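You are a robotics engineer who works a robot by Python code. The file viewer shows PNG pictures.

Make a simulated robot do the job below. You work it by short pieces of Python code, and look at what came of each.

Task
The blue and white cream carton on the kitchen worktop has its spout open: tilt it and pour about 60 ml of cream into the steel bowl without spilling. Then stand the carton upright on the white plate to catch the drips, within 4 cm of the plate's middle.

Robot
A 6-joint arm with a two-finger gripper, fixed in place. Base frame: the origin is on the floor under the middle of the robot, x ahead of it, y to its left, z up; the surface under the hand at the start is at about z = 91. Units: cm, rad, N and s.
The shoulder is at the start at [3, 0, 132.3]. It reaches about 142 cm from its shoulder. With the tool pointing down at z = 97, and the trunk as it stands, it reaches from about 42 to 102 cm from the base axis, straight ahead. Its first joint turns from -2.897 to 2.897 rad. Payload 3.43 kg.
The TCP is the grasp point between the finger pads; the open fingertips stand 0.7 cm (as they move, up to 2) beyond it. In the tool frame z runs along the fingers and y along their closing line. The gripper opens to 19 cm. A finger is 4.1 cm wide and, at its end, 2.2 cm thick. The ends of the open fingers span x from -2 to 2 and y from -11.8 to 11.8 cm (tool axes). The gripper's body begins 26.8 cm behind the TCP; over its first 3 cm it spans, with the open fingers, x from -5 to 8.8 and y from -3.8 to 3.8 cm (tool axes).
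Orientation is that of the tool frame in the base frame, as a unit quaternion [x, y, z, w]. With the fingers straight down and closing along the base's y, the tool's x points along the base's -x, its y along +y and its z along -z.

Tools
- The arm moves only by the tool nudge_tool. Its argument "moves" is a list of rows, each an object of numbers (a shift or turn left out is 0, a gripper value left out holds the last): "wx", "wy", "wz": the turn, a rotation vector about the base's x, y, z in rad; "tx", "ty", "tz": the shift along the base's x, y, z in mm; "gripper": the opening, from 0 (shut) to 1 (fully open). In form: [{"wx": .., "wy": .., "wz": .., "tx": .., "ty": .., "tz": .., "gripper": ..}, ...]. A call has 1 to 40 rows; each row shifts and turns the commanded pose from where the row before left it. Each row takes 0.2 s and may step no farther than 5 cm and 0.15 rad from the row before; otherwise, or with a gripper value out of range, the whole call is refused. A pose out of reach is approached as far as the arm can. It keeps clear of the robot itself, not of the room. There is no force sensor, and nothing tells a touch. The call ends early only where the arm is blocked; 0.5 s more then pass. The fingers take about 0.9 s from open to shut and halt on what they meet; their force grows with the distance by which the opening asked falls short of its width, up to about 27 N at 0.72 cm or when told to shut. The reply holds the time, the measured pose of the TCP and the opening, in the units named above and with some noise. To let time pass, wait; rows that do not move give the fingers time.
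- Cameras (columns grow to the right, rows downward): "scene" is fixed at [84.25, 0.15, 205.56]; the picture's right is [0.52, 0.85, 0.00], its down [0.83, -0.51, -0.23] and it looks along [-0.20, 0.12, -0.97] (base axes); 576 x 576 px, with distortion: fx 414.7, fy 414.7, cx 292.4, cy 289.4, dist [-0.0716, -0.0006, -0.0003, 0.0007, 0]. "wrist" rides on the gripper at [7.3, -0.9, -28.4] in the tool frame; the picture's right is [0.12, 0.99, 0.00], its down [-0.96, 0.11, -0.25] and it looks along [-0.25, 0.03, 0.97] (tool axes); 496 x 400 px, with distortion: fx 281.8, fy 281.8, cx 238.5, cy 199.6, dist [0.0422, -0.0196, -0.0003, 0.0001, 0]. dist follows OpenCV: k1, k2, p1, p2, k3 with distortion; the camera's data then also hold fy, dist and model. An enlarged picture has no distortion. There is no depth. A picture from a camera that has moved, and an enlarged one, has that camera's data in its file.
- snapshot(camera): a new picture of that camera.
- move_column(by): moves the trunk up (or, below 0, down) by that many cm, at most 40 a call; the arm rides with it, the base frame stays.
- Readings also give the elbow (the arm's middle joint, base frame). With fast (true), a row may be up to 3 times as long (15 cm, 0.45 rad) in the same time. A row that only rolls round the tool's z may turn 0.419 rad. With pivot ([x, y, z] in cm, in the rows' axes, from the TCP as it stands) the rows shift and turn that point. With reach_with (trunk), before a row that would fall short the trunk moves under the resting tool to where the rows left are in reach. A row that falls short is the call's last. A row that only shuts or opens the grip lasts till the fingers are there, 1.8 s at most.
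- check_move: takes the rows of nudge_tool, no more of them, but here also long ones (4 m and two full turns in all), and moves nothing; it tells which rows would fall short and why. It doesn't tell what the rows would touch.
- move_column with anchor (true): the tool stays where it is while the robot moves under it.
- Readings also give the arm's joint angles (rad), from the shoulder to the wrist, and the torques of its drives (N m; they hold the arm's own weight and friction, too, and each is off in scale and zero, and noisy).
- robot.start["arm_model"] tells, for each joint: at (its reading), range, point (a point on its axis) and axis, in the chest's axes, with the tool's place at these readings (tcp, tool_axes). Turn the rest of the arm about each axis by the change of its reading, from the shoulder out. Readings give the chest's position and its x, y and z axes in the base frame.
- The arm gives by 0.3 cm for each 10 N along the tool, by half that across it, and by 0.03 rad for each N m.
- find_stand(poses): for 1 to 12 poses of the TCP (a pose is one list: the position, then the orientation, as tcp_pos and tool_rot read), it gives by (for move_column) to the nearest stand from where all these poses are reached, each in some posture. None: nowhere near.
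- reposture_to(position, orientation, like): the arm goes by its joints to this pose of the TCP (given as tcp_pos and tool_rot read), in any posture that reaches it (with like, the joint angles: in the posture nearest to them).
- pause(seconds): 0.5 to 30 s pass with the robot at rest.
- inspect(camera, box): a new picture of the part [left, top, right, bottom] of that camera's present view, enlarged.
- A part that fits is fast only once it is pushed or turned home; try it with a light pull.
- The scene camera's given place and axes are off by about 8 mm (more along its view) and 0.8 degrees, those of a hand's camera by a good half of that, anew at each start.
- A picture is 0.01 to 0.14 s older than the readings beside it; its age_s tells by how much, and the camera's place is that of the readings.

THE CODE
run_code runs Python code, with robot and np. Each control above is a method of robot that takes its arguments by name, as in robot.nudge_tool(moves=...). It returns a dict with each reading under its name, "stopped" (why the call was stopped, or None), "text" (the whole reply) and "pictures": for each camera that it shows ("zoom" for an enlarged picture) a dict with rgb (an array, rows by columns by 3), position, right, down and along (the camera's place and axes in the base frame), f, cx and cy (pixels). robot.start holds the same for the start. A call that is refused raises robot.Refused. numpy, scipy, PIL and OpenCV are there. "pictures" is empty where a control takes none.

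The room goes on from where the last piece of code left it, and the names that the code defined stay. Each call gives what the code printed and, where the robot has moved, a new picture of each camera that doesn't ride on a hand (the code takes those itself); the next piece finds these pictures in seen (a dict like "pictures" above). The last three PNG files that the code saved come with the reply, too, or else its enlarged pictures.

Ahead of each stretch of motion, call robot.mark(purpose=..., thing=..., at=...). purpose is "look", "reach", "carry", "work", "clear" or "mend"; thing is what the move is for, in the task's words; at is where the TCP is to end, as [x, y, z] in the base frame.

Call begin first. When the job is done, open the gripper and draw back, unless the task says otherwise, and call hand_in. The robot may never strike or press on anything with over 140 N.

Request:
begin()

```text
The code runs in /workdir/runs/start0.
time: 0.0
tcp_pos: [63.71, 48.21, 120.0]
tool_rot: [0.0, 1.0, 0.0, 0.001]
width: 18.99
joint angles: [-0.674, 0.618, 0.0, 1.396, 0.0, 1.126, 0.672]
joint torques: [-3.73, -48.62, 2.73, -15.31, -0.61, -0.1, 0.18]
elbow: [31.41, 22.95, 176.24]
trunk travel left (down, up): [-30.0, 14.0]
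chest position: [0.14, 0.05, 132.15]
chest axes: [[1.0, 0.0004, -0.0008], [-0.0004, 1.0, -0.0001], [0.0008, 0.0001, 1.0]]
at 0 s; pictures: scene
```

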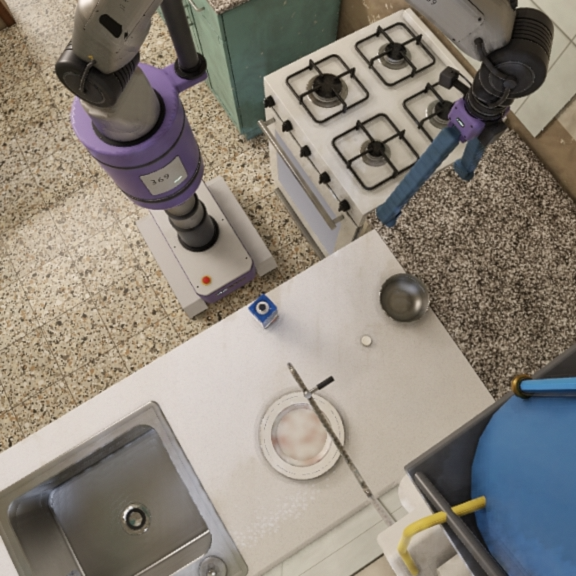

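```python
import numpy as np, cv2
from PIL import Image
print({k:(v if k!='pictures' else None) for k,v in robot.start.items()})
for k,v in robot.start['pictures'].items():
    print(k,{a:b for a,b in v.items() if a!='rgb'})
def save(p,name):
    Image.fromarray(np.asarray(p['rgb']).astype(np.uint8)).save(name)
r=robot.inspect(camera='scene',box=[220,265,316,361]); print(r['text']); z1=r['pictures']['zoom']; save(z1,'z1.png'); print({a:b for a,b in z1.items() if a!='rgb'})
r=robot.inspect(camera='scene',box=[345,255,445,355]); z2=r['pictures']['zoom']; save(z2,'z2.png')
r=robot.inspect(camera='scene',box=[240,345,400,505]); z3=r['pictures']['zoom']; save(z3,'z3.png')
```

```text
{'stopped': None, 'text': 'time: 0.0\ntcp_pos: [63.71, 48.21, 120.0]\ntool_rot: [0.0, 1.0, 0.0, 0.001]\nwidth: 18.99\njoint angles: [-0.674, 0.618, 0.0, 1.396, 0.0, 1.126, 0.672]\njoint torques: [-3.73, -48.62, 2.73, -15.31, -0.61, -0.1, 0.18]\nelbow: [31.41, 22.95, 176.24]\ntrunk travel left (down, up): [-30.0, 14.0]\nchest position: [0.14, 0.05, 132.15]\nchest axes: [[1.0, 0.0004, -0.0008], [-0.0004, 1.0, -0.0001], [0.0008, 0.0001, 1.0]]', 'time': 0.0, 'tcp_pos': [63.71, 48.21, 120.0], 'tool_rot': [0.0, 1.0, 0.0, 0.001], 'width': 18.99, 'joint angles': [-0.674, 0.618, 0.0, 1.396, 0.0, 1.126, 0.672], 'joint torques': [-3.73, -48.62, 2.73, -15.31, -0.61, -0.1, 0.18], 'elbow': [31.41, 22.95, 176.24], 'trunk travel left (down, up)': [-30.0, 14.0], 'chest position': [0.14, 0.05, 132.15], 'chest axes': [[1.0, 0.0004, -0.0008], [-0.0004, 1.0, -0.0001], [0.0008, 0.0001, 1.0]], 'pictures': None, 'arm_model': {'at': [-0.67317, 0.61802, 0.0, 1.39696, 0.0, 1.12661, 0.67265], 'range': [[-2.86234, 2.86234], [-1.46608, 2.05949], [0.0, 0.0], [0.03491, 2.56563], [-2.86234, 2.86234], [-2.00713, 2.00713], [-3.00197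, 3.00197]], 'point': [[2.91, -0.01, -17.65], [2.9, -0.01, 0.15], [10.63, 6.16, 14.1], [31.55, 22.86, 44.03], [42.78, 31.81, 42.19], [63.43, 48.27, 29.64], [63.43, 48.28, 22.64]], 'axis': [[0.0008, 0.0001, -1.0], [-0.6235, 0.7818, -0.0004], [0.0, 0.0, 0.0], [-0.6235, 0.7818, -0.0004], [0.7063, 0.563, -0.4291], [-0.6235, 0.7818, -0.0005], [0.0008, 0.0001, -1.0]], 'slides': [False, False, False, False, False, False, False], 'tcp': [63.46, 48.28, -11.86], 'tool_axes': [[-1.0, -0.0005, -0.0008], [-0.0005, 1.0, 0.0001], [0.0008, 0.0001, -1.0]]}}
scene {'position': array([8.4250e+01, 1.5000e-01, 2.0556e+02]), 'right': array([0.5248, 0.8512, 0.    ]), 'down': array([ 0.828 , -0.5105, -0.2319]), 'along': array([-0.1974,  0.1217, -0.9727]), 'f': 414.7, 'cx': 292.4, 'cy': 289.4, 'fy': 414.7, 'dist': array([-0.0716, -0.0006, -0.0003,  0.0007,  0.    ]), 'model': 'radial', 'age_s': 0.043}
wrist {'position': array([ 56.53,  47.41, 148.33]), 'right': array([-1.183e-01,  9.930e-01, -5.000e-04]), 'down': array([0.9623, 0.1148, 0.2467]), 'along': array([ 0.245 ,  0.0287, -0.9691]), 'f': 281.8, 'cx': 238.5, 'cy': 199.6, 'fy': 281.8, 'dist': array([ 0.0422, -0.0196, -0.0003,  0.0001,  0.    ]), 'model': 'radial', 'age_s': 0.034}
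5.97 times; it has an f, cx and cy of its own
{'position': array([8.4250e+01, 1.5000e-01, 2.0556e+02]), 'right': array([0.5248, 0.8512, 0.    ]), 'down': array([ 0.828 , -0.5105, -0.2319]), 'along': array([-0.1974,  0.1217, -0.9727]), 'f': 2476.3, 'cx': 434.5, 'cy': 146.1, 'age_s': 0.043}
at 0 s; pictures: z1.png, z2.png, z3.png
```

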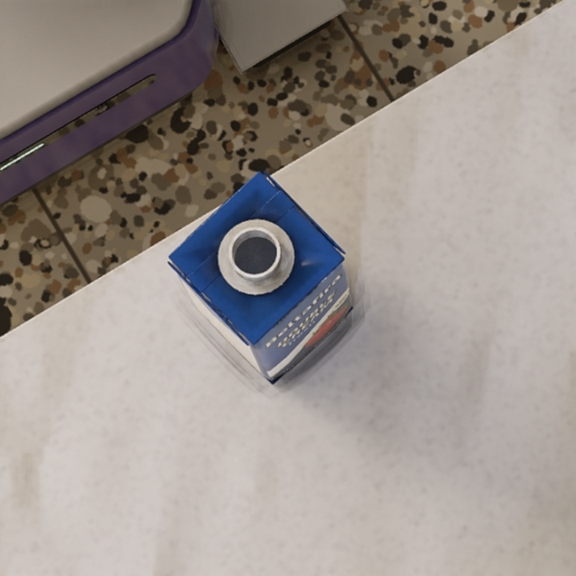

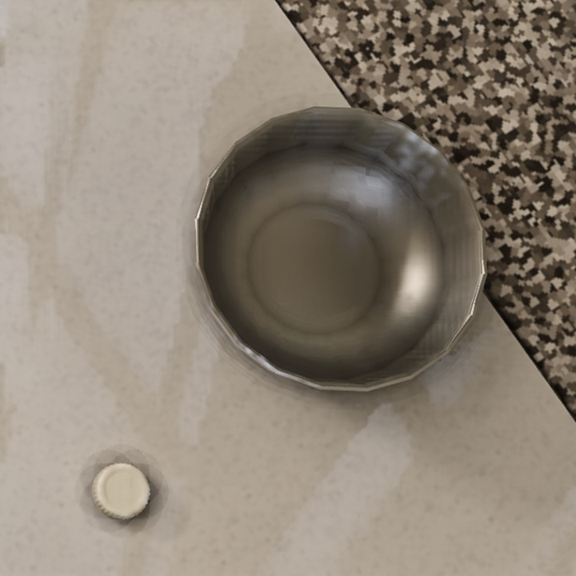

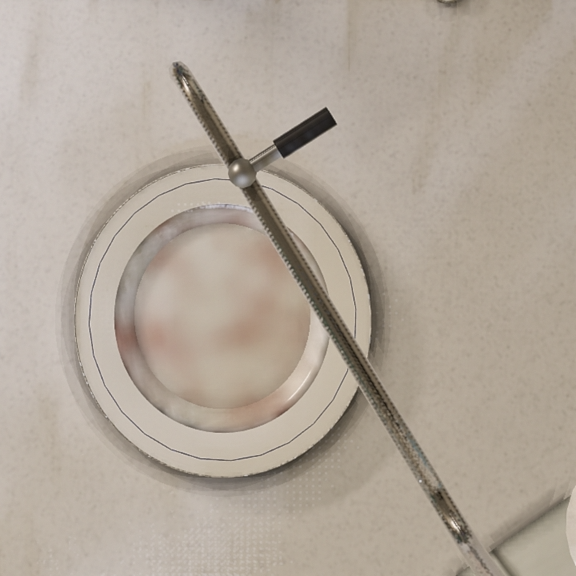

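```python
r=robot.snapshot(camera='wrist'); w0=r['pictures']['wrist']; Image.fromarray(w0['rgb']).resize((992,800),Image.LANCZOS).save('w0.png')
r=robot.inspect(camera='scene',box=[276,276,576,576]); z4=r['pictures']['zoom']; save(z4,'z4.png')
s0=robot.start['pictures']['scene']
Image.fromarray(s0['rgb']).resize((1152,1152),Image.LANCZOS).save('s0.png')
```

```text
at 0 s; pictures: w0.png, z4.png, s0.png
```

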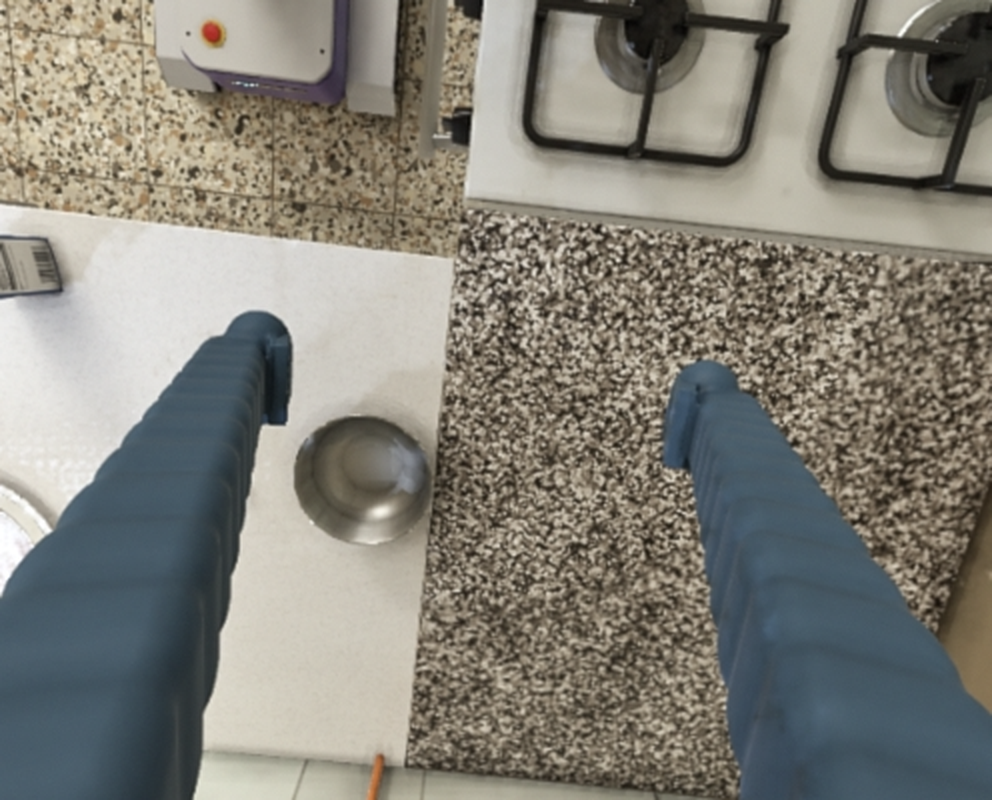

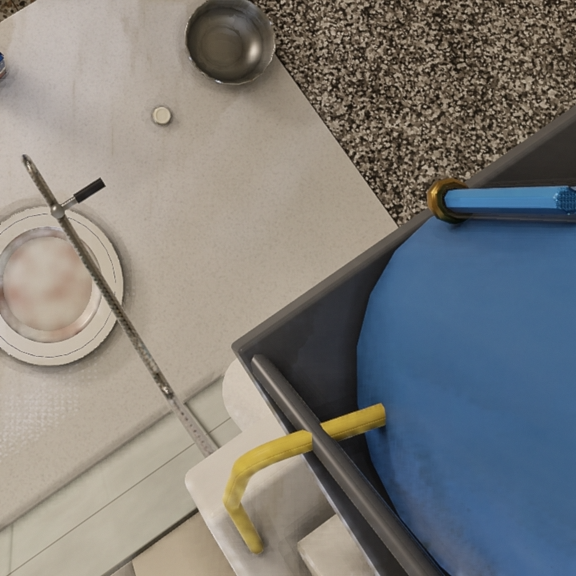

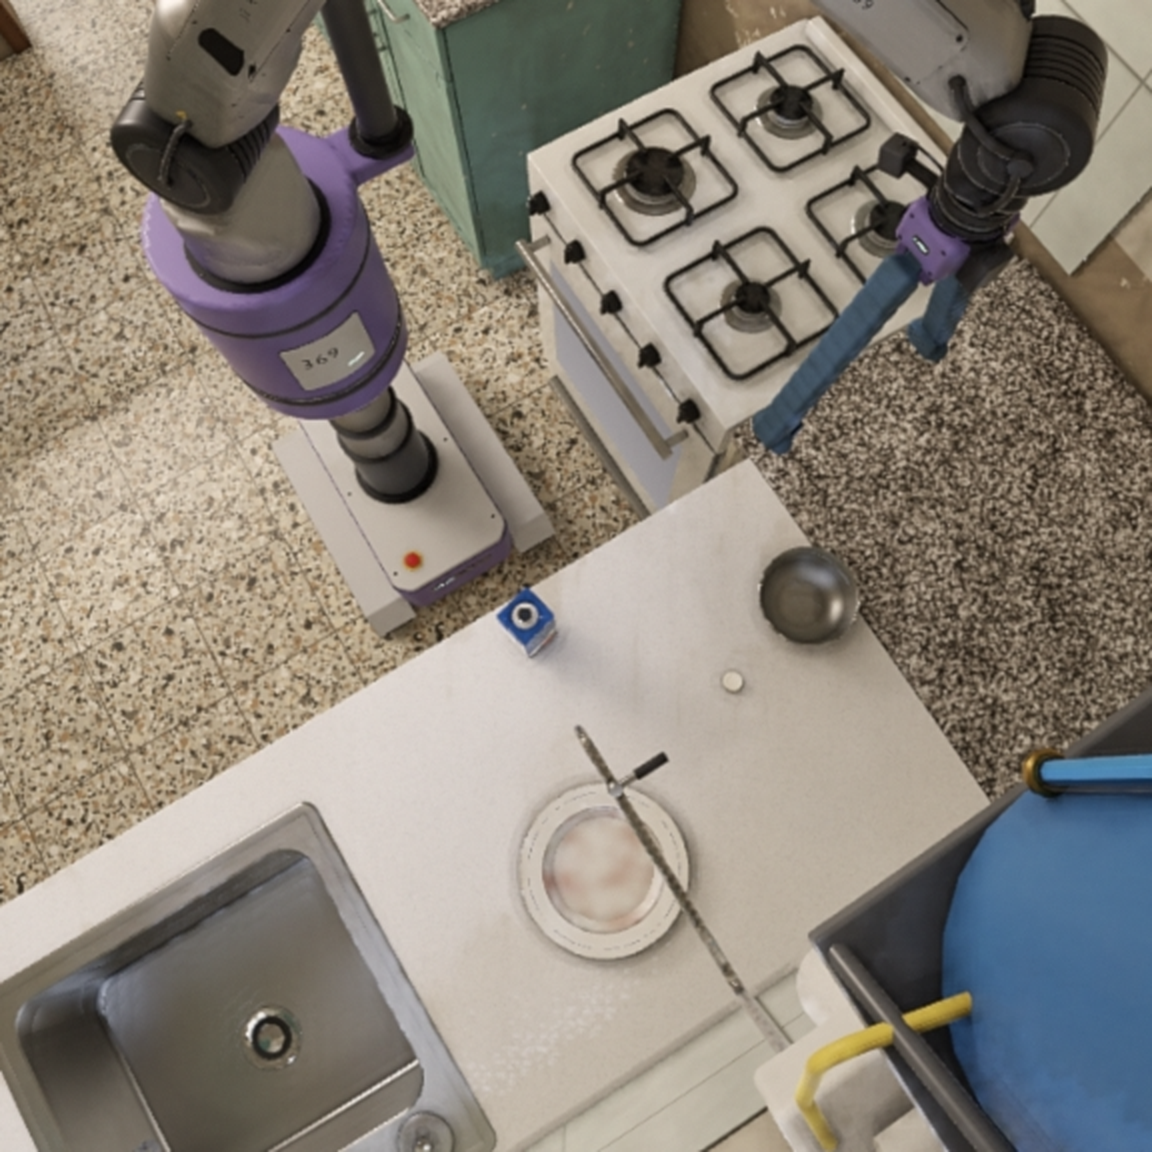

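```python
from scipy.spatial.transform import Rotation as R
def ray(p,u,v):
    if 'dist' in p and p.get('dist') is not None:
        K=np.array([[p['f'],0,p['cx']],[0,p.get('fy',p['f']),p['cy']],[0,0,1.]])
        x,y=cv2.undistortPoints(np.array([[[u,v]]],float),K,np.asarray(p['dist'],float))[0,0]
    else:
        x,y=(u-p['cx'])/p['f'],(v-p['cy'])/p['f']
    d=x*np.asarray(p['right'])+y*np.asarray(p['down'])+np.asarray(p['along'])
    return np.asarray(p['position'],float),d/np.linalg.norm(d)
def onz(p,u,v,z):
    o,d=ray(p,u,v); return o+d*(z-o[2])/d[2]
def proj(p,X):
    X=np.atleast_2d(X)-np.asarray(p['position'])
    c=np.stack([X@np.asarray(p['right']),X@np.asarray(p['down']),X@np.asarray(p['along'])],1)
    K=np.array([[p['f'],0,p['cx']],[0,p.get('fy',p['f']),p['cy']],[0,0,1.]])
    dist=np.asarray(p['dist'],float) if p.get('dist') is not None else np.zeros(5)
    return cv2.projectPoints(c,np.zeros(3),np.zeros(3),K,dist)[0][:,0]
def tri(*obs):
    A=np.zeros((3,3));b=np.zeros(3);rs=[]
    for p,u,v in obs:
        o,d=ray(p,u,v);M=np.eye(3)-np.outer(d,d);A+=M;b+=M@o;rs.append((o,M))
    X=np.linalg.solve(A,b)
    return X,[round(float(np.linalg.norm(M@(X-o))),2) for o,M in rs]
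np.set_printoptions(precision=2,suppress=True)
print('corner',tri((s0,375.5,230),(w0,227,129.5)))
print('bowl rim centre',tri((z2,340,248),(w0,181.5,239.5)))
print('bowl rim pts z97',[onz(z2,u,v,97) for u,v in [(196,240),(486,262),(330,106),(350,391)]])
print('cap',onz(z2,121,490,92))
print('plate',onz(z3,223,320,92.5),[onz(z3,u,v,93) for u,v in [(76,320),(371,320),(223,163),(223,477)]])
print('carton foot',[onz(z1,u,v,91) for u,v in [(272,383),(352,312)]])
for z in (100,103,106):
    print(z,[onz(z1,u,v,z) for u,v in [(168,258),(262,171),(346,256),(251,345),(256,251)]])
print('wrist carton foot',onz(w0,23.5,118.5,91),onz(w0,31,145,91))
for z in (140,150,160,170,180):
    print(z,[onz(z4,u,v,z) for u,v in [(26,157),(58,211),(102,183),(168,393),(210,452),(233,346)]])
print('wall',onz(s0,300,552,91),onz(s0,395,485,91))
r=robot.inspect(camera='wrist',box=[0,85,84,169]); z5=r['pictures']['zoom']; save(z5,'z5.png')
r=robot.inspect(camera='wrist',box=[135,192,231,288]); z6=r['pictures']['zoom']; save(z6,'z6.png')
r=robot.inspect(camera='scene',box=[270,345,366,441]); z7=r['pictures']['zoom']; save(z7,'z7.png')
```

```text
corner (array([57.63, 45.35, 89.02]), [0.52, 0.52])
bowl rim centre (array([79.86, 38.68, 94.96]), [0.25, 0.25])
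bowl rim pts z97 [array([76.22, 32.57, 97.  ]), array([84.28, 43.62, 97.  ]), array([74.16, 41.76, 97.  ]), array([85.93, 34.6 , 97.  ])]
cap [84.15 23.99 92.  ]
plate [96.01 -4.16 92.5 ] [array([ 90.26, -13.4 ,  93.  ]), array([101.7 ,   5.17,  93.  ]), array([86.4 ,  1.82, 93.  ]), array([105.07,  -9.83,  93.  ])]
carton foot [array([66.68,  2.11, 91.  ]), array([65.77,  7.01, 91.  ])]
100 [array([ 61.01,   0.9 , 100.  ]), array([ 59.82,   6.35, 100.  ]), array([ 64.98,   7.52, 100.  ]), array([ 66.17,   2.03, 100.  ]), array([ 62.75,   4.31, 100.  ])]
103 [array([ 61.67,   0.88, 103.  ]), array([ 60.52,   6.17, 103.  ]), array([ 65.53,   7.31, 103.  ]), array([ 66.68,   1.97, 103.  ]), array([ 63.36,   4.19, 103.  ])]
106 [array([ 62.33,   0.86, 106.  ]), array([ 61.21,   6.  , 106.  ]), array([ 66.08,   7.1 , 106.  ]), array([ 67.2 ,   1.92, 106.  ]), array([ 63.97,   4.07, 106.  ])]
wrist carton foot [59.95  6.15 91.  ] [64.86  7.23 91.  ]
140 [array([ 80.95,   1.7 , 140.  ]), array([ 86.33,   1.65, 140.  ]), array([ 86.34,   6.18, 140.  ]), array([103.32,   1.63, 140.  ]), array([108.71,   2.06, 140.  ]), array([103.18,   8.24, 140.  ])]
150 [array([ 81.45,   1.46, 150.  ]), array([ 86.01,   1.42, 150.  ]), array([ 86.02,   5.26, 150.  ]), array([100.41,   1.4 , 150.  ]), array([104.98,   1.76, 150.  ]), array([100.29,   7.01, 150.  ])]
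160 [array([ 81.95,   1.23, 160.  ]), array([ 85.69,   1.19, 160.  ]), array([ 85.7 ,   4.34, 160.  ]), array([ 97.5 ,   1.18, 160.  ]), array([101.25,   1.47, 160.  ]), array([ 97.41,   5.77, 160.  ])]
170 [array([ 82.46,   0.99, 170.  ]), array([ 85.38,   0.96, 170.  ]), array([ 85.38,   3.42, 170.  ]), array([ 94.59,   0.95, 170.  ]), array([ 97.52,   1.18, 170.  ]), array([ 94.52,   4.54, 170.  ])]
180 [array([ 82.96,   0.75, 180.  ]), array([ 85.06,   0.73, 180.  ]), array([ 85.06,   2.5 , 180.  ]), array([ 91.68,   0.73, 180.  ]), array([ 93.79,   0.89, 180.  ]), array([ 91.63,   3.31, 180.  ])]
wall [120.28 -19.84  91.  ] [119.55   9.72  91.  ]
at 0 s; pictures: z5.png, z6.png, z7.png
```

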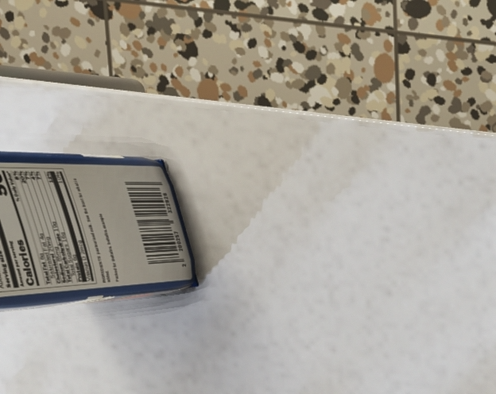

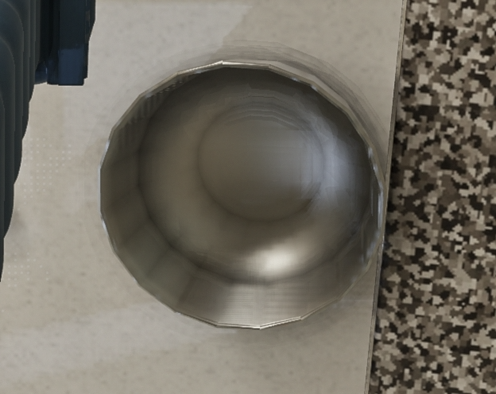

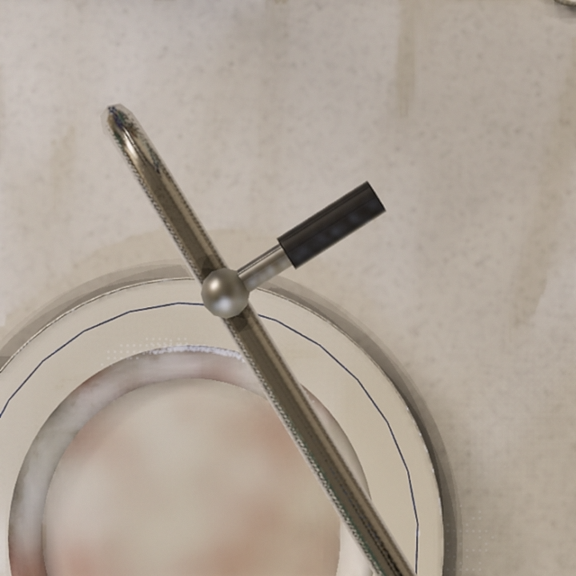

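```python
from scipy.optimize import least_squares
from scipy.spatial.transform import Slerp
AM=robot.start['arm_model']
q0=np.array(AM['at']); P=np.array(AM['point']); AX=np.array(AM['axis']); RG=np.array(AM['range'])
chest=np.array(robot.start['chest position'])
T0=np.array(AM['tcp']); R0=np.array(AM['tool_axes']).T
def fk(q,ch=None):
    ch=chest if ch is None else ch
    Rr=np.eye(3);t=np.zeros(3);pts=[]
    for i in range(7):
        pts.append(Rr@P[i]+t+ch)
        if i==2: continue
        Ri=R.from_rotvec(AX[i]/np.linalg.norm(AX[i])*(q[i]-q0[i])).as_matrix()
        t=t+Rr@(P[i]-Ri@P[i]); Rr=Rr@Ri
    return Rr@T0+t+ch,Rr@R0,np.array(pts)
idx=[0,1,3,4,5,6]
def ik(p,Rm,qi):
    def f(x):
        q=np.zeros(7);q[idx]=x
        a,b,_=fk(q)
        return np.r_[a-p,30*R.from_matrix(b@Rm.T).as_rotvec()]
    s=least_squares(f,qi[idx]);q=np.zeros(7);q[idx]=s.x
    return q,np.linalg.norm(s.fun)
def toolR(yaw,pitch,top=True):
    y,p=np.radians(yaw),np.radians(pitch)
    d=np.array([np.cos(y),np.sin(y),0]);up=np.array([0,0,1.])
    z=d*np.cos(p)-up*np.sin(p); x=d*np.sin(p)+up*np.cos(p)
    if not top:x=-x
    return np.stack([x,np.cross(z,x),z],1)
def sim(ways,q,n=8):
    for (pa,Ra),(pb,Rb) in zip(ways[:-1],ways[1:]):
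        sl=Slerp([0,1],R.from_matrix([Ra,Rb]))
        for s in np.linspace(0,1,n+1)[1:]:
            q,e=ik(np.array(pa)*(1-s)+np.array(pb)*s,sl(s).as_matrix(),q)
            bad=[i for i in idx if not RG[i,0]+.05<q[i]<RG[i,1]-.05]
            if s in(0.5,1) or bad or e>.01: print(round(s,2),q,round(e,2),bad,'elbow',fk(q)[2][3],'wrist',fk(q)[2][5])
        print('--')
    return q
Rs=R.from_quat(robot.start['tool_rot']).as_matrix()
for yawp in (-78.5,-45):
    d=np.array([np.cos(np.radians(yawp)),np.sin(np.radians(yawp)),0]);B=np.array([80,38.7,0])
    ways=[(robot.start['tcp_pos'],Rs),([60,20,104],toolR(-78.5,22)),([63,4,97],toolR(-78.5,22)),(B-10*d+[0,0,106],toolR(yawp,22)),(B-8*d+[0,0,102],toolR(yawp,112)),(B-10*d+[0,0,106],toolR(yawp,22)),([96,-4,98],toolR(yawp,22))]
    print('YAW',yawp);sim(ways,q0.copy())
```

```text
YAW -78.5
0.5 [-0.72  0.93  0.    1.16 -0.33  1.62  0.01] 0.0 [] elbow [ 39.35  32.13 162.66] wrist [ 68.93  58.24 145.01]
1.0 [-0.86  1.07  0.    1.6  -0.82  1.5  -0.37] 0.0 [] elbow [ 36.92  39.71 155.71] wrist [ 52.34  57.7  119.55]
--
0.5 [-0.77  1.08  0.    1.72 -0.91  1.38 -0.29] 0.0 [] elbow [ 40.52  36.72 155.08] wrist [ 53.84  49.7  116.05]
1.0 [-0.67  1.11  0.    1.81 -1.03  1.29 -0.2 ] 0.0 [] elbow [ 44.55  33.14 153.53] wrist [ 55.34  41.7  112.55]
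--
0.5 [-0.82  1.25  0.    1.16 -0.86  1.65 -0.58] 0.0 [] elbow [ 40.94  40.57 146.09] wrist [ 62.84  63.95 117.05]
0.88 [-0.9   1.6   0.    0.18 -0.97  2.03 -1.05] 2.63 [5] elbow [ 38.33  44.61 126.22] wrist [ 65.02  78.31 121.63]
1.0 [-0.93  1.57  0.    0.18 -0.98  1.99 -1.06] 6.08 [5] elbow [ 36.91  45.87 127.63] wrist [ 62.53  80.52 124.11]
--
0.12 [-0.89  1.52  0.    0.18 -0.82  1.94 -1.04] 4.06 [] elbow [ 38.85  44.59 130.87] wrist [ 65.93  78.28 129.79]
0.25 [-0.84  1.47  0.    0.18 -0.66  1.9  -1.03] 1.92 [] elbow [ 41.01  42.77 133.66] wrist [ 69.73  75.07 134.7 ]
0.5 [-0.72  1.14  0.    0.76 -0.35  1.46 -0.97] 0.0 [] elbow [ 43.35  35.56 151.88] wrist [ 74.98  63.4  142.21]
1.0 [-0.38  0.91  0.    1.32  0.49  0.89 -1.7 ] 0.0 [] elbow [ 47.53  17.77 163.54] wrist [ 81.5   31.29 140.47]
--
0.5 [-0.72  1.14  0.    0.76 -0.35  1.46 -0.97] 0.0 [] elbow [ 43.35  35.56 151.88] wrist [ 74.98  63.4  142.21]
0.75 [-0.84  1.47  0.    0.18 -0.66  1.9  -1.03] 1.92 [] elbow [ 41.01  42.77 133.66] wrist [ 69.73  75.07 134.7 ]
0.88 [-0.89  1.52  0.    0.18 -0.82  1.94 -1.04] 4.06 [] elbow [ 38.85  44.59 130.87] wrist [ 65.93  78.28 129.79]
1.0 [-0.93  1.57  0.    0.18 -0.98  1.99 -1.06] 6.08 [5] elbow [ 36.91  45.87 127.63] wrist [ 62.53  80.52 124.11]
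--
0.12 [-0.87  1.59  0.    0.18 -0.99  1.98 -1.08] 3.78 [5] elbow [ 39.76  43.49 126.53] wrist [ 67.54  76.33 122.17]
0.25 [-0.8   1.61  0.    0.18 -1.01  1.97 -1.1 ] 1.76 [5] elbow [ 42.53  40.82 125.47] wrist [ 72.4   71.65 120.31]
0.38 [-0.73  1.63  0.    0.18 -1.03  1.95 -1.12] 0.02 [] elbow [ 45.18  37.89 124.48] wrist [ 77.05  66.5  118.57]
0.5 [-0.67  1.46  0.    0.62 -1.    1.76 -0.92] 0.0 [] elbow [ 47.98  35.34 134.29] wrist [ 79.33  59.95 117.56]
1.0 [-0.38  1.37  0.    0.93 -1.17  1.44 -0.83] 0.0 [] elbow [ 55.85  20.89 139.05] wrist [ 88.33  33.7  113.56]
--
YAW -45
0.5 [-0.72  0.93  0.    1.16 -0.33  1.62  0.01] 0.0 [] elbow [ 39.35  32.13 162.66] wrist [ 68.93  58.24 145.01]
1.0 [-0.86  1.07  0.    1.6  -0.82  1.5  -0.37] 0.0 [] elbow [ 36.92  39.71 155.71] wrist [ 52.34  57.7  119.55]
--
0.5 [-0.77  1.08  0.    1.72 -0.91  1.38 -0.29] 0.0 [] elbow [ 40.52  36.72 155.08] wrist [ 53.84  49.7  116.05]
1.0 [-0.67  1.11  0.    1.81 -1.03  1.29 -0.2 ] 0.0 [] elbow [ 44.55  33.14 153.53] wrist [ 55.34  41.7  112.55]
--
0.5 [-0.9   1.1   0.    1.61 -1.05  1.38 -0.41] 0.0 [] elbow [ 35.91  41.41 154.14] wrist [ 49.76  58.78 117.05]
1.0 [-1.04  1.14  0.    1.31 -1.13  1.43 -0.67] 0.0 [] elbow [ 30.15  46.41 151.9 ] wrist [ 45.73  72.98 121.56]
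--
0.5 [-0.76  0.85  0.    1.41 -0.51  0.93 -1.27] 0.0 [] elbow [ 36.24  31.77 166.37] wrist [ 62.18  56.52 142.21]
1.0 [-0.38  0.99  0.    1.15  0.38  1.19 -2.15] 0.0 [] elbow [ 49.5   18.85 159.82] wrist [ 85.34  33.35 140.47]
--
0.5 [-0.76  0.85  0.    1.41 -0.51  0.93 -1.27] 0.0 [] elbow [ 36.24  31.77 166.37] wrist [ 62.18  56.52 142.21]
1.0 [-1.04  1.14  0.    1.31 -1.13  1.43 -0.67] 0.0 [] elbow [ 30.15  46.41 151.9 ] wrist [ 45.73  72.98 121.56]
--
0.5 [-0.73  1.07  0.    1.69 -1.47  1.19 -0.41] 0.0 [] elbow [ 42.06  34.65 155.73] wrist [ 57.26  48.1  117.55]
1.0 [-0.34  1.11  0.    1.74 -1.89  1.08 -0.3 ] 0.0 [] elbow [ 53.13  17.7  153.47] wrist [ 68.8   23.21 113.55]
--
at 0 s; pictures: none, as the robot has not moved
```

```python
cmd={'p':np.array([63.7,48.2,120.0]),'R':R.from_quat([0,1,0,0.]).as_matrix(),'g':1.0}
def ease(n,a=0.25):
    t=np.linspace(0,1,2001);v=np.minimum(1,np.minimum(t,1-t)/a);v=np.sin(v*np.pi/2)**2 if False else v
    s=np.cumsum(v);s=(s-s[0])/(s[-1]-s[0])
    return np.interp(np.linspace(0,1,n+1)[1:],t,s)
def rows_from(poses,gs=None):
    p,Rm=cmd['p'],cmd['R'];rows=[]
    for i,(pn,Rn) in enumerate(poses):
        w=R.from_matrix(Rn@Rm.T).as_rotvec();t=(np.array(pn)-p)*10
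        row=dict(wx=float(w[0]),wy=float(w[1]),wz=float(w[2]),tx=float(t[0]),ty=float(t[1]),tz=float(t[2]))
        if gs is not None and gs[i] is not None: row['gripper']=float(gs[i])
        rows.append(row);p,Rm=np.array(pn,float),Rn
    return rows
def line(p1,R1,n,via=None):
    p0=cmd['p'];sl=Slerp([0,1],R.from_matrix([cmd['R'],R1]));p1=np.array(p1,float)
    out=[]
    for s in ease(n):
        s=min(s,1.)
        p=p0*(1-s)+p1*s if via is None else (1-s)**2*p0+2*s*(1-s)*np.array(via)+s*s*p1
        out.append((p,sl(s).as_matrix()))
    return out
last={}
def go(poses,gs=None,quiet=False):
    global last
    rows=rows_from(poses,gs)
    r=robot.nudge_tool(moves=rows);last=r
    cmd['p']=np.array(poses[-1][0],float);cmd['R']=poses[-1][1]
    e=R.from_matrix(R.from_quat(r['tool_rot']).as_matrix()@cmd['R'].T).as_rotvec()
    if not quiet or r['stopped']: print(r['text']);print('stopped',r['stopped'],'pos err',np.array(r['tcp_pos'])-cmd['p'],'rot err deg',np.degrees(e))
    return r
def stats(poses):
    rows=rows_from(poses)
    return max(np.linalg.norm([r['tx'],r['ty'],r['tz']]) for r in rows),max(np.linalg.norm([r['wx'],r['wy'],r['wz']]) for r in rows)
pre=np.array([61.1,15.0,101.4])
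poses=line(pre,toolR(-78.5,22),20)
print(stats(poses)); print(robot.check_move(moves=rows_from(poses))['text'])
gs=list(np.linspace(1,0.6,21)[1:])
robot.mark(purpose='reach',thing='cream carton',at=[63.3,4.1,97.0])
r=go(poses,gs)
print(r['pictures'].keys())
w1=robot.snapshot(camera='wrist')['pictures']['wrist']; Image.fromarray(w1['rgb']).resize((992,800),Image.LANCZOS).save('w1.png')
print({a:b for a,b in w1.items() if a!='rgb'})
```

```text
(np.float64(25.429291946275136), np.float64(0.13581676296970677))
every row is in reach
time: 5.2
tcp_pos: [60.94, 15.13, 101.7]
tool_rot: [0.642, -0.525, 0.434, 0.352]
width: 11.41
joint angles: [-0.81, 1.077, 0.0, 1.674, -0.878, 1.426, -0.316]
joint torques: [-4.87, -55.69, 0.95, -7.94, -1.14, 1.52, 0.23]
elbow: [39.11, 37.83, 155.59]
joints allow a turn about the tool's z of: [3.316, -2.618]
trunk travel left (down, up): [-30.0, 14.0]
chest position: [0.12, 0.03, 132.15]
chest axes: [[1.0, 0.0002, -0.0006], [-0.0002, 1.0, 0.0], [0.0006, 0.0, 1.0]]
stopped None pos err [-0.16  0.13  0.3 ] rot err deg [ 0.1  -0.2   0.09]
dict_keys([])
{'position': array([ 57.2 ,  38.22, 118.92]), 'right': array([-0.96, -0.24,  0.11]), 'down': array([-0.23,  0.56, -0.8 ]), 'along': array([ 0.13, -0.8 , -0.59]), 'f': 281.8, 'cx': 238.5, 'cy': 199.6, 'fy': 281.8, 'dist': array([ 0.04, -0.02, -0.  ,  0.  ,  0.  ]), 'model': 'radial', 'age_s': 0.041}
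at 5 s; pictures: scene, w1.png
```

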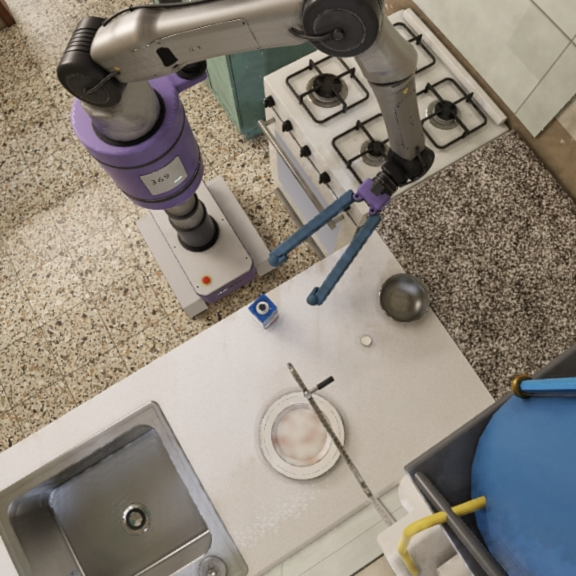

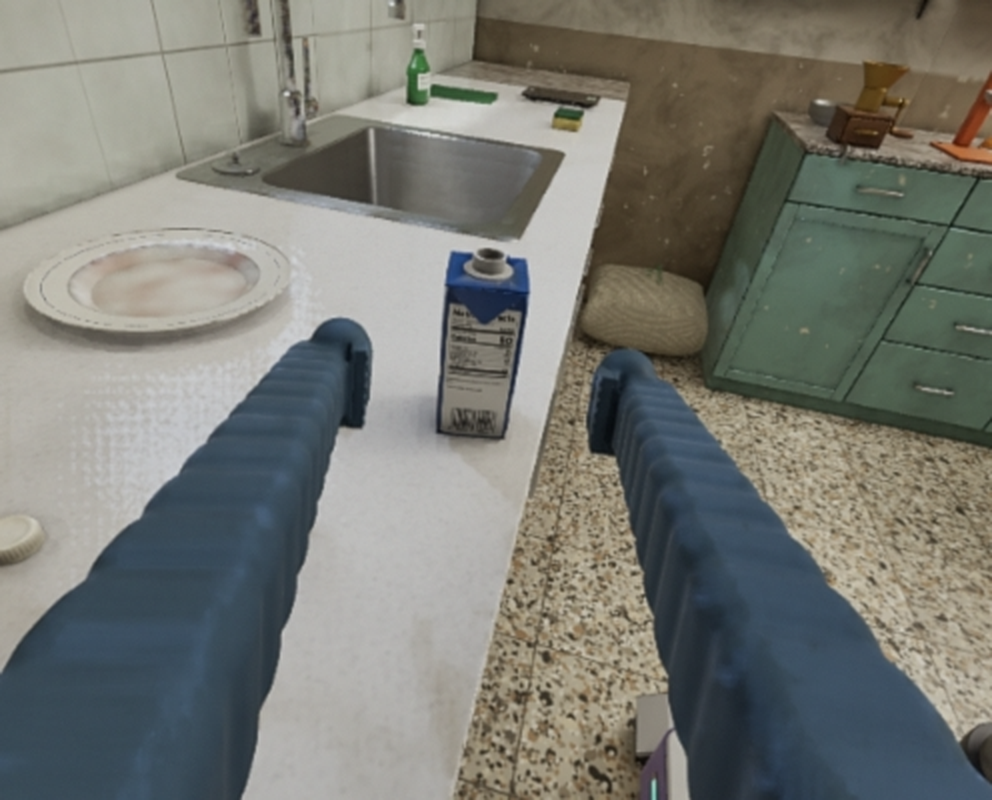

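```python
def zoom(cam,box,name=None,scale=1):
    p=robot.inspect(camera=cam,box=[int(b) for b in box])['pictures']['zoom']
    if name:
        im=Image.fromarray(p['rgb'])
        if scale!=1: im=im.resize((im.width*scale,im.height*scale),Image.BICUBIC)
        im.save(name)
    return p
a1=zoom('wrist',[178,116,308,226],'a1.png',2)
a2=zoom('wrist',[5,90,155,190],'a2.png',2)
a3=zoom('scene',[240,240,336,336],'a3.png',2)
for a in(a1,a2,a3):print(a['rgb'].shape,a['f'],a['cx'],a['cy'])
for x in (80,85,90,96,105):
    print(x,[(z,proj(w1,[x,1.5,z])[0].round()) for z in (100,105,110,115,120)])
```

```text
(394, 496, 3) 1012.6 231.8 299.3
(394, 496, 3) 955.0 776.4 396.9
(576, 576, 3) 2481.0 314.6 296.2
80 [(100, array([139., 131.])), (105, array([136.,  98.])), (110, array([131.,  59.])), (115, array([126.,  13.])), (120, array([120., -42.]))]
85 [(100, array([109., 124.])), (105, array([103.,  91.])), (110, array([96., 52.])), (115, array([88.,  7.])), (120, array([ 79., -47.]))]
90 [(100, array([ 80., 118.])), (105, array([72., 85.])), (110, array([63., 46.])), (115, array([52.,  1.])), (120, array([ 40., -52.]))]
96 [(100, array([ 46., 111.])), (105, array([36., 77.])), (110, array([24., 39.])), (115, array([10., -6.])), (120, array([ -4., -57.]))]
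105 [(100, array([ -4., 100.])), (105, array([-17.,  67.])), (110, array([-31.,  29.])), (115, array([-47., -14.])), (120, array([-64., -62.]))]
at 5 s; pictures: a1.png, a2.png, a3.png
```

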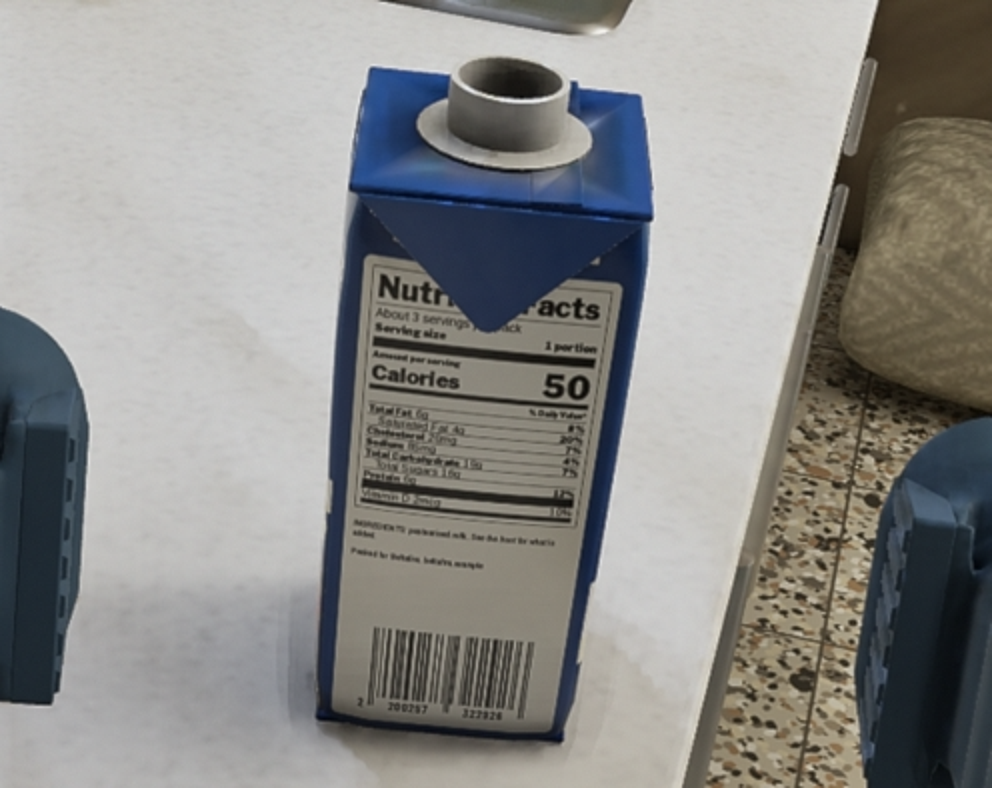

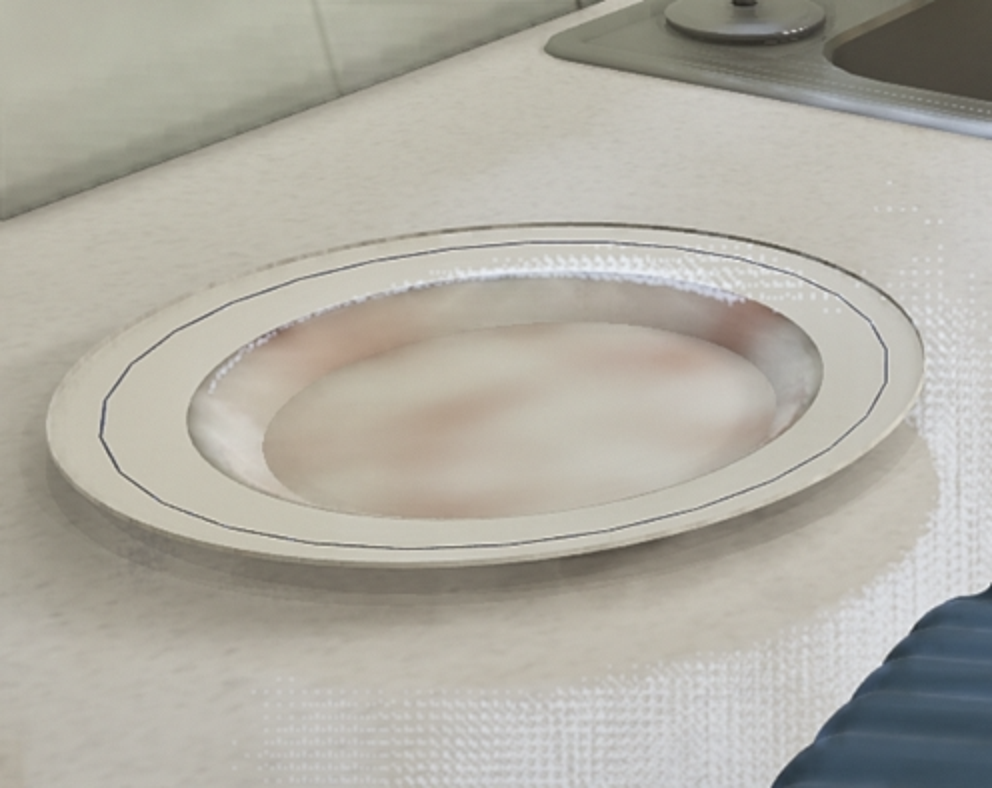

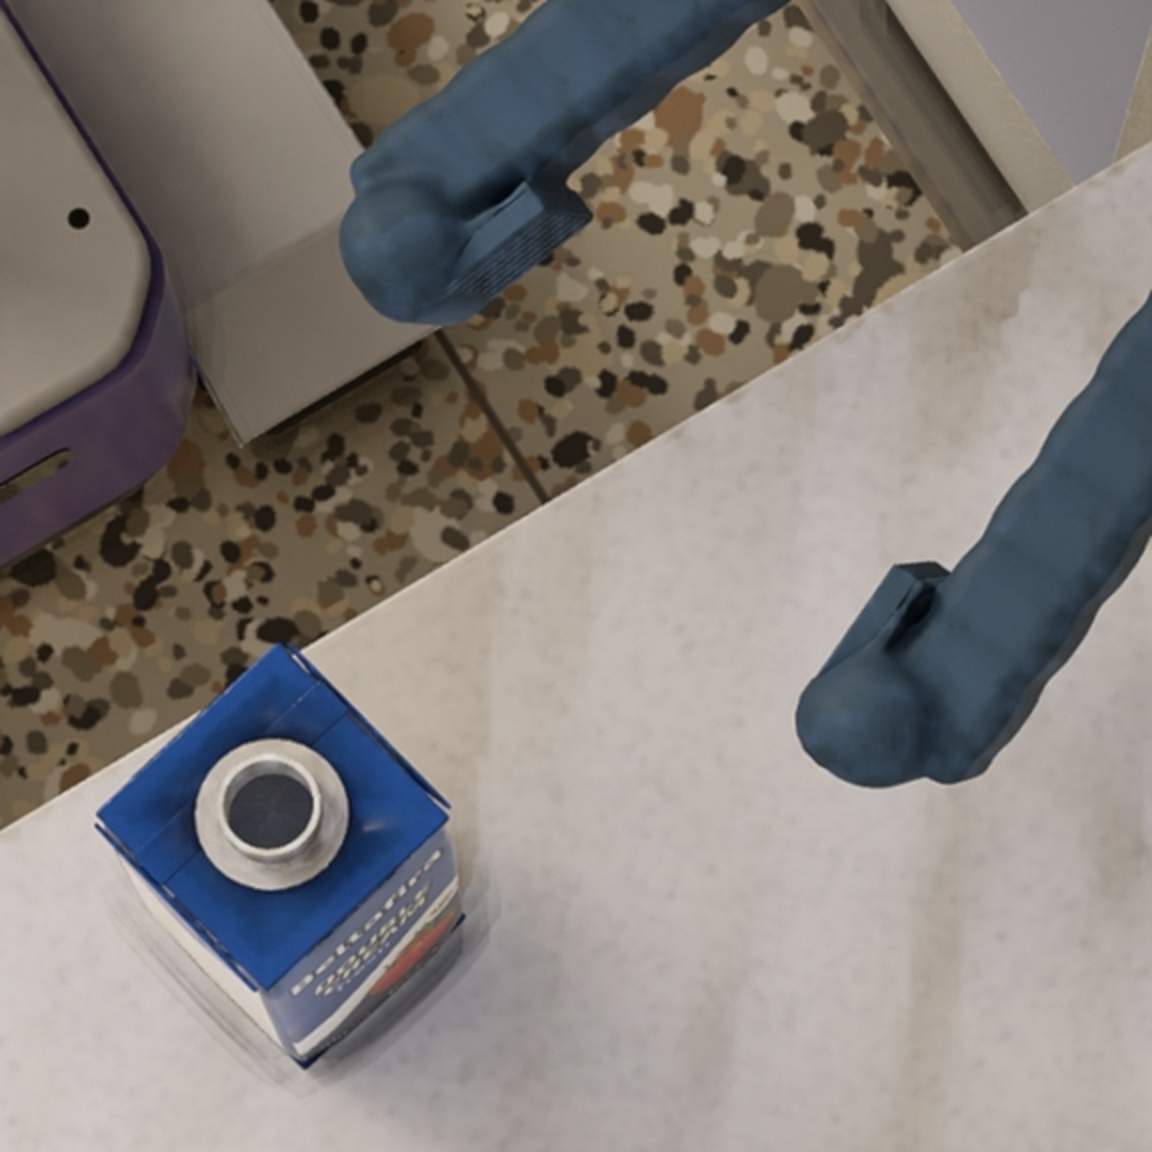

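```python
b1=zoom('wrist',[140,150,224,234],'b1.png',2)
b2=zoom('wrist',[270,160,354,244],'b2.png',2)
b3=zoom('scene',[258,392,348,482],'b3.png',2)
print(b1['rgb'].shape)
```

```text
(394, 496, 3)
at 5 s; pictures: b1.png, b2.png, b3.png
```

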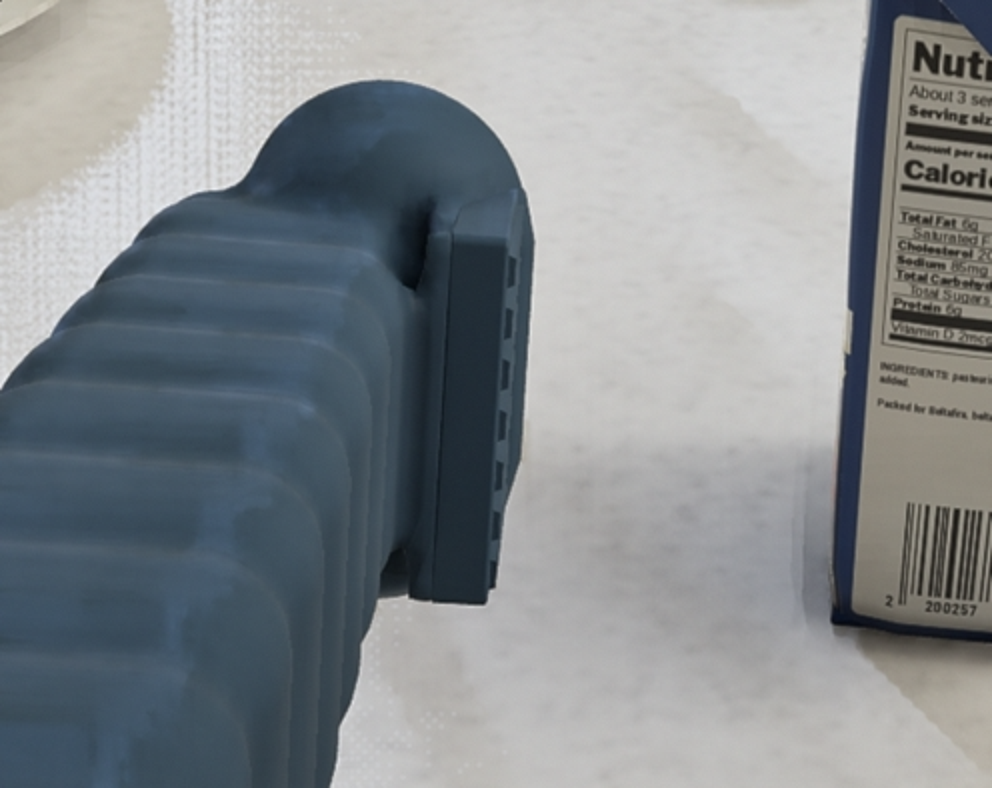

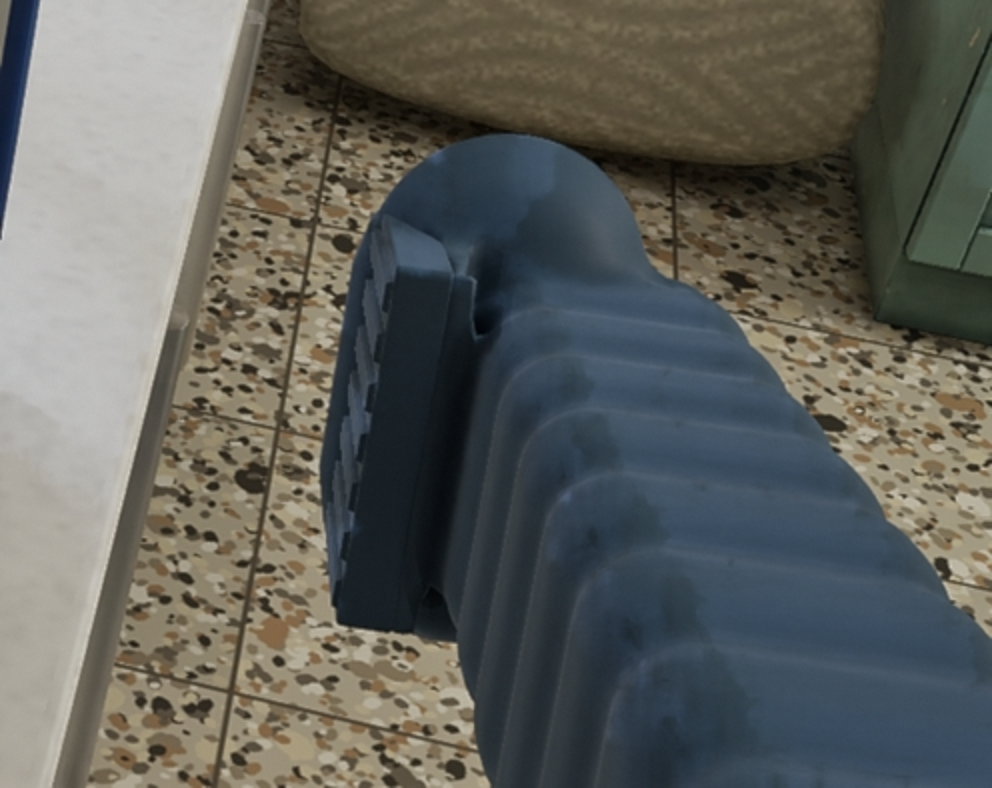

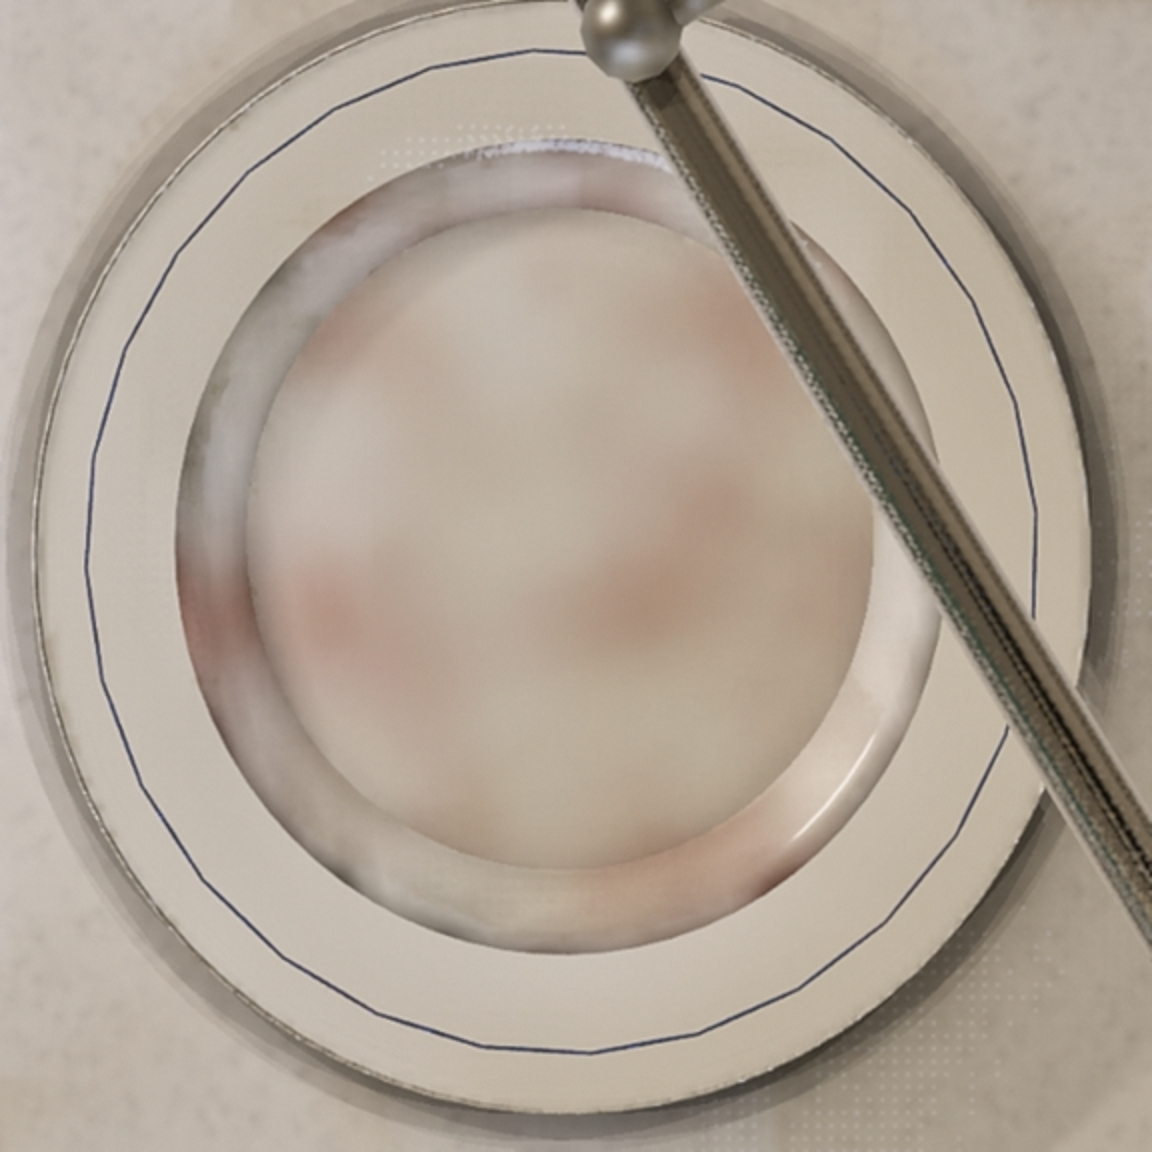

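```python
ims=[zoom('scene',[357,250,453,346]) for _ in range(8)]
bw0=dict(ims[0]); bw0['rgb']=np.mean([p['rgb'] for p in ims],0).astype(np.uint8)
def enh(p,name,s=2,crop=None):
    im=p['rgb']
    lab=cv2.cvtColor(im,cv2.COLOR_RGB2LAB);lab[...,0]=cv2.createCLAHE(4,(6,6)).apply(lab[...,0]);im=cv2.cvtColor(lab,cv2.COLOR_LAB2RGB)
    if crop: im=im[crop[1]:crop[3],crop[0]:crop[2]]
    Image.fromarray(im).resize((im.shape[1]*s,im.shape[0]*s),Image.BICUBIC).save(name)
enh(bw0,'e1.png',3,[120,120,460,460]); enh(z6,'e2.png',3,[80,40,410,350])
```

```text
at 5 s; pictures: e1.png, e2.png
```

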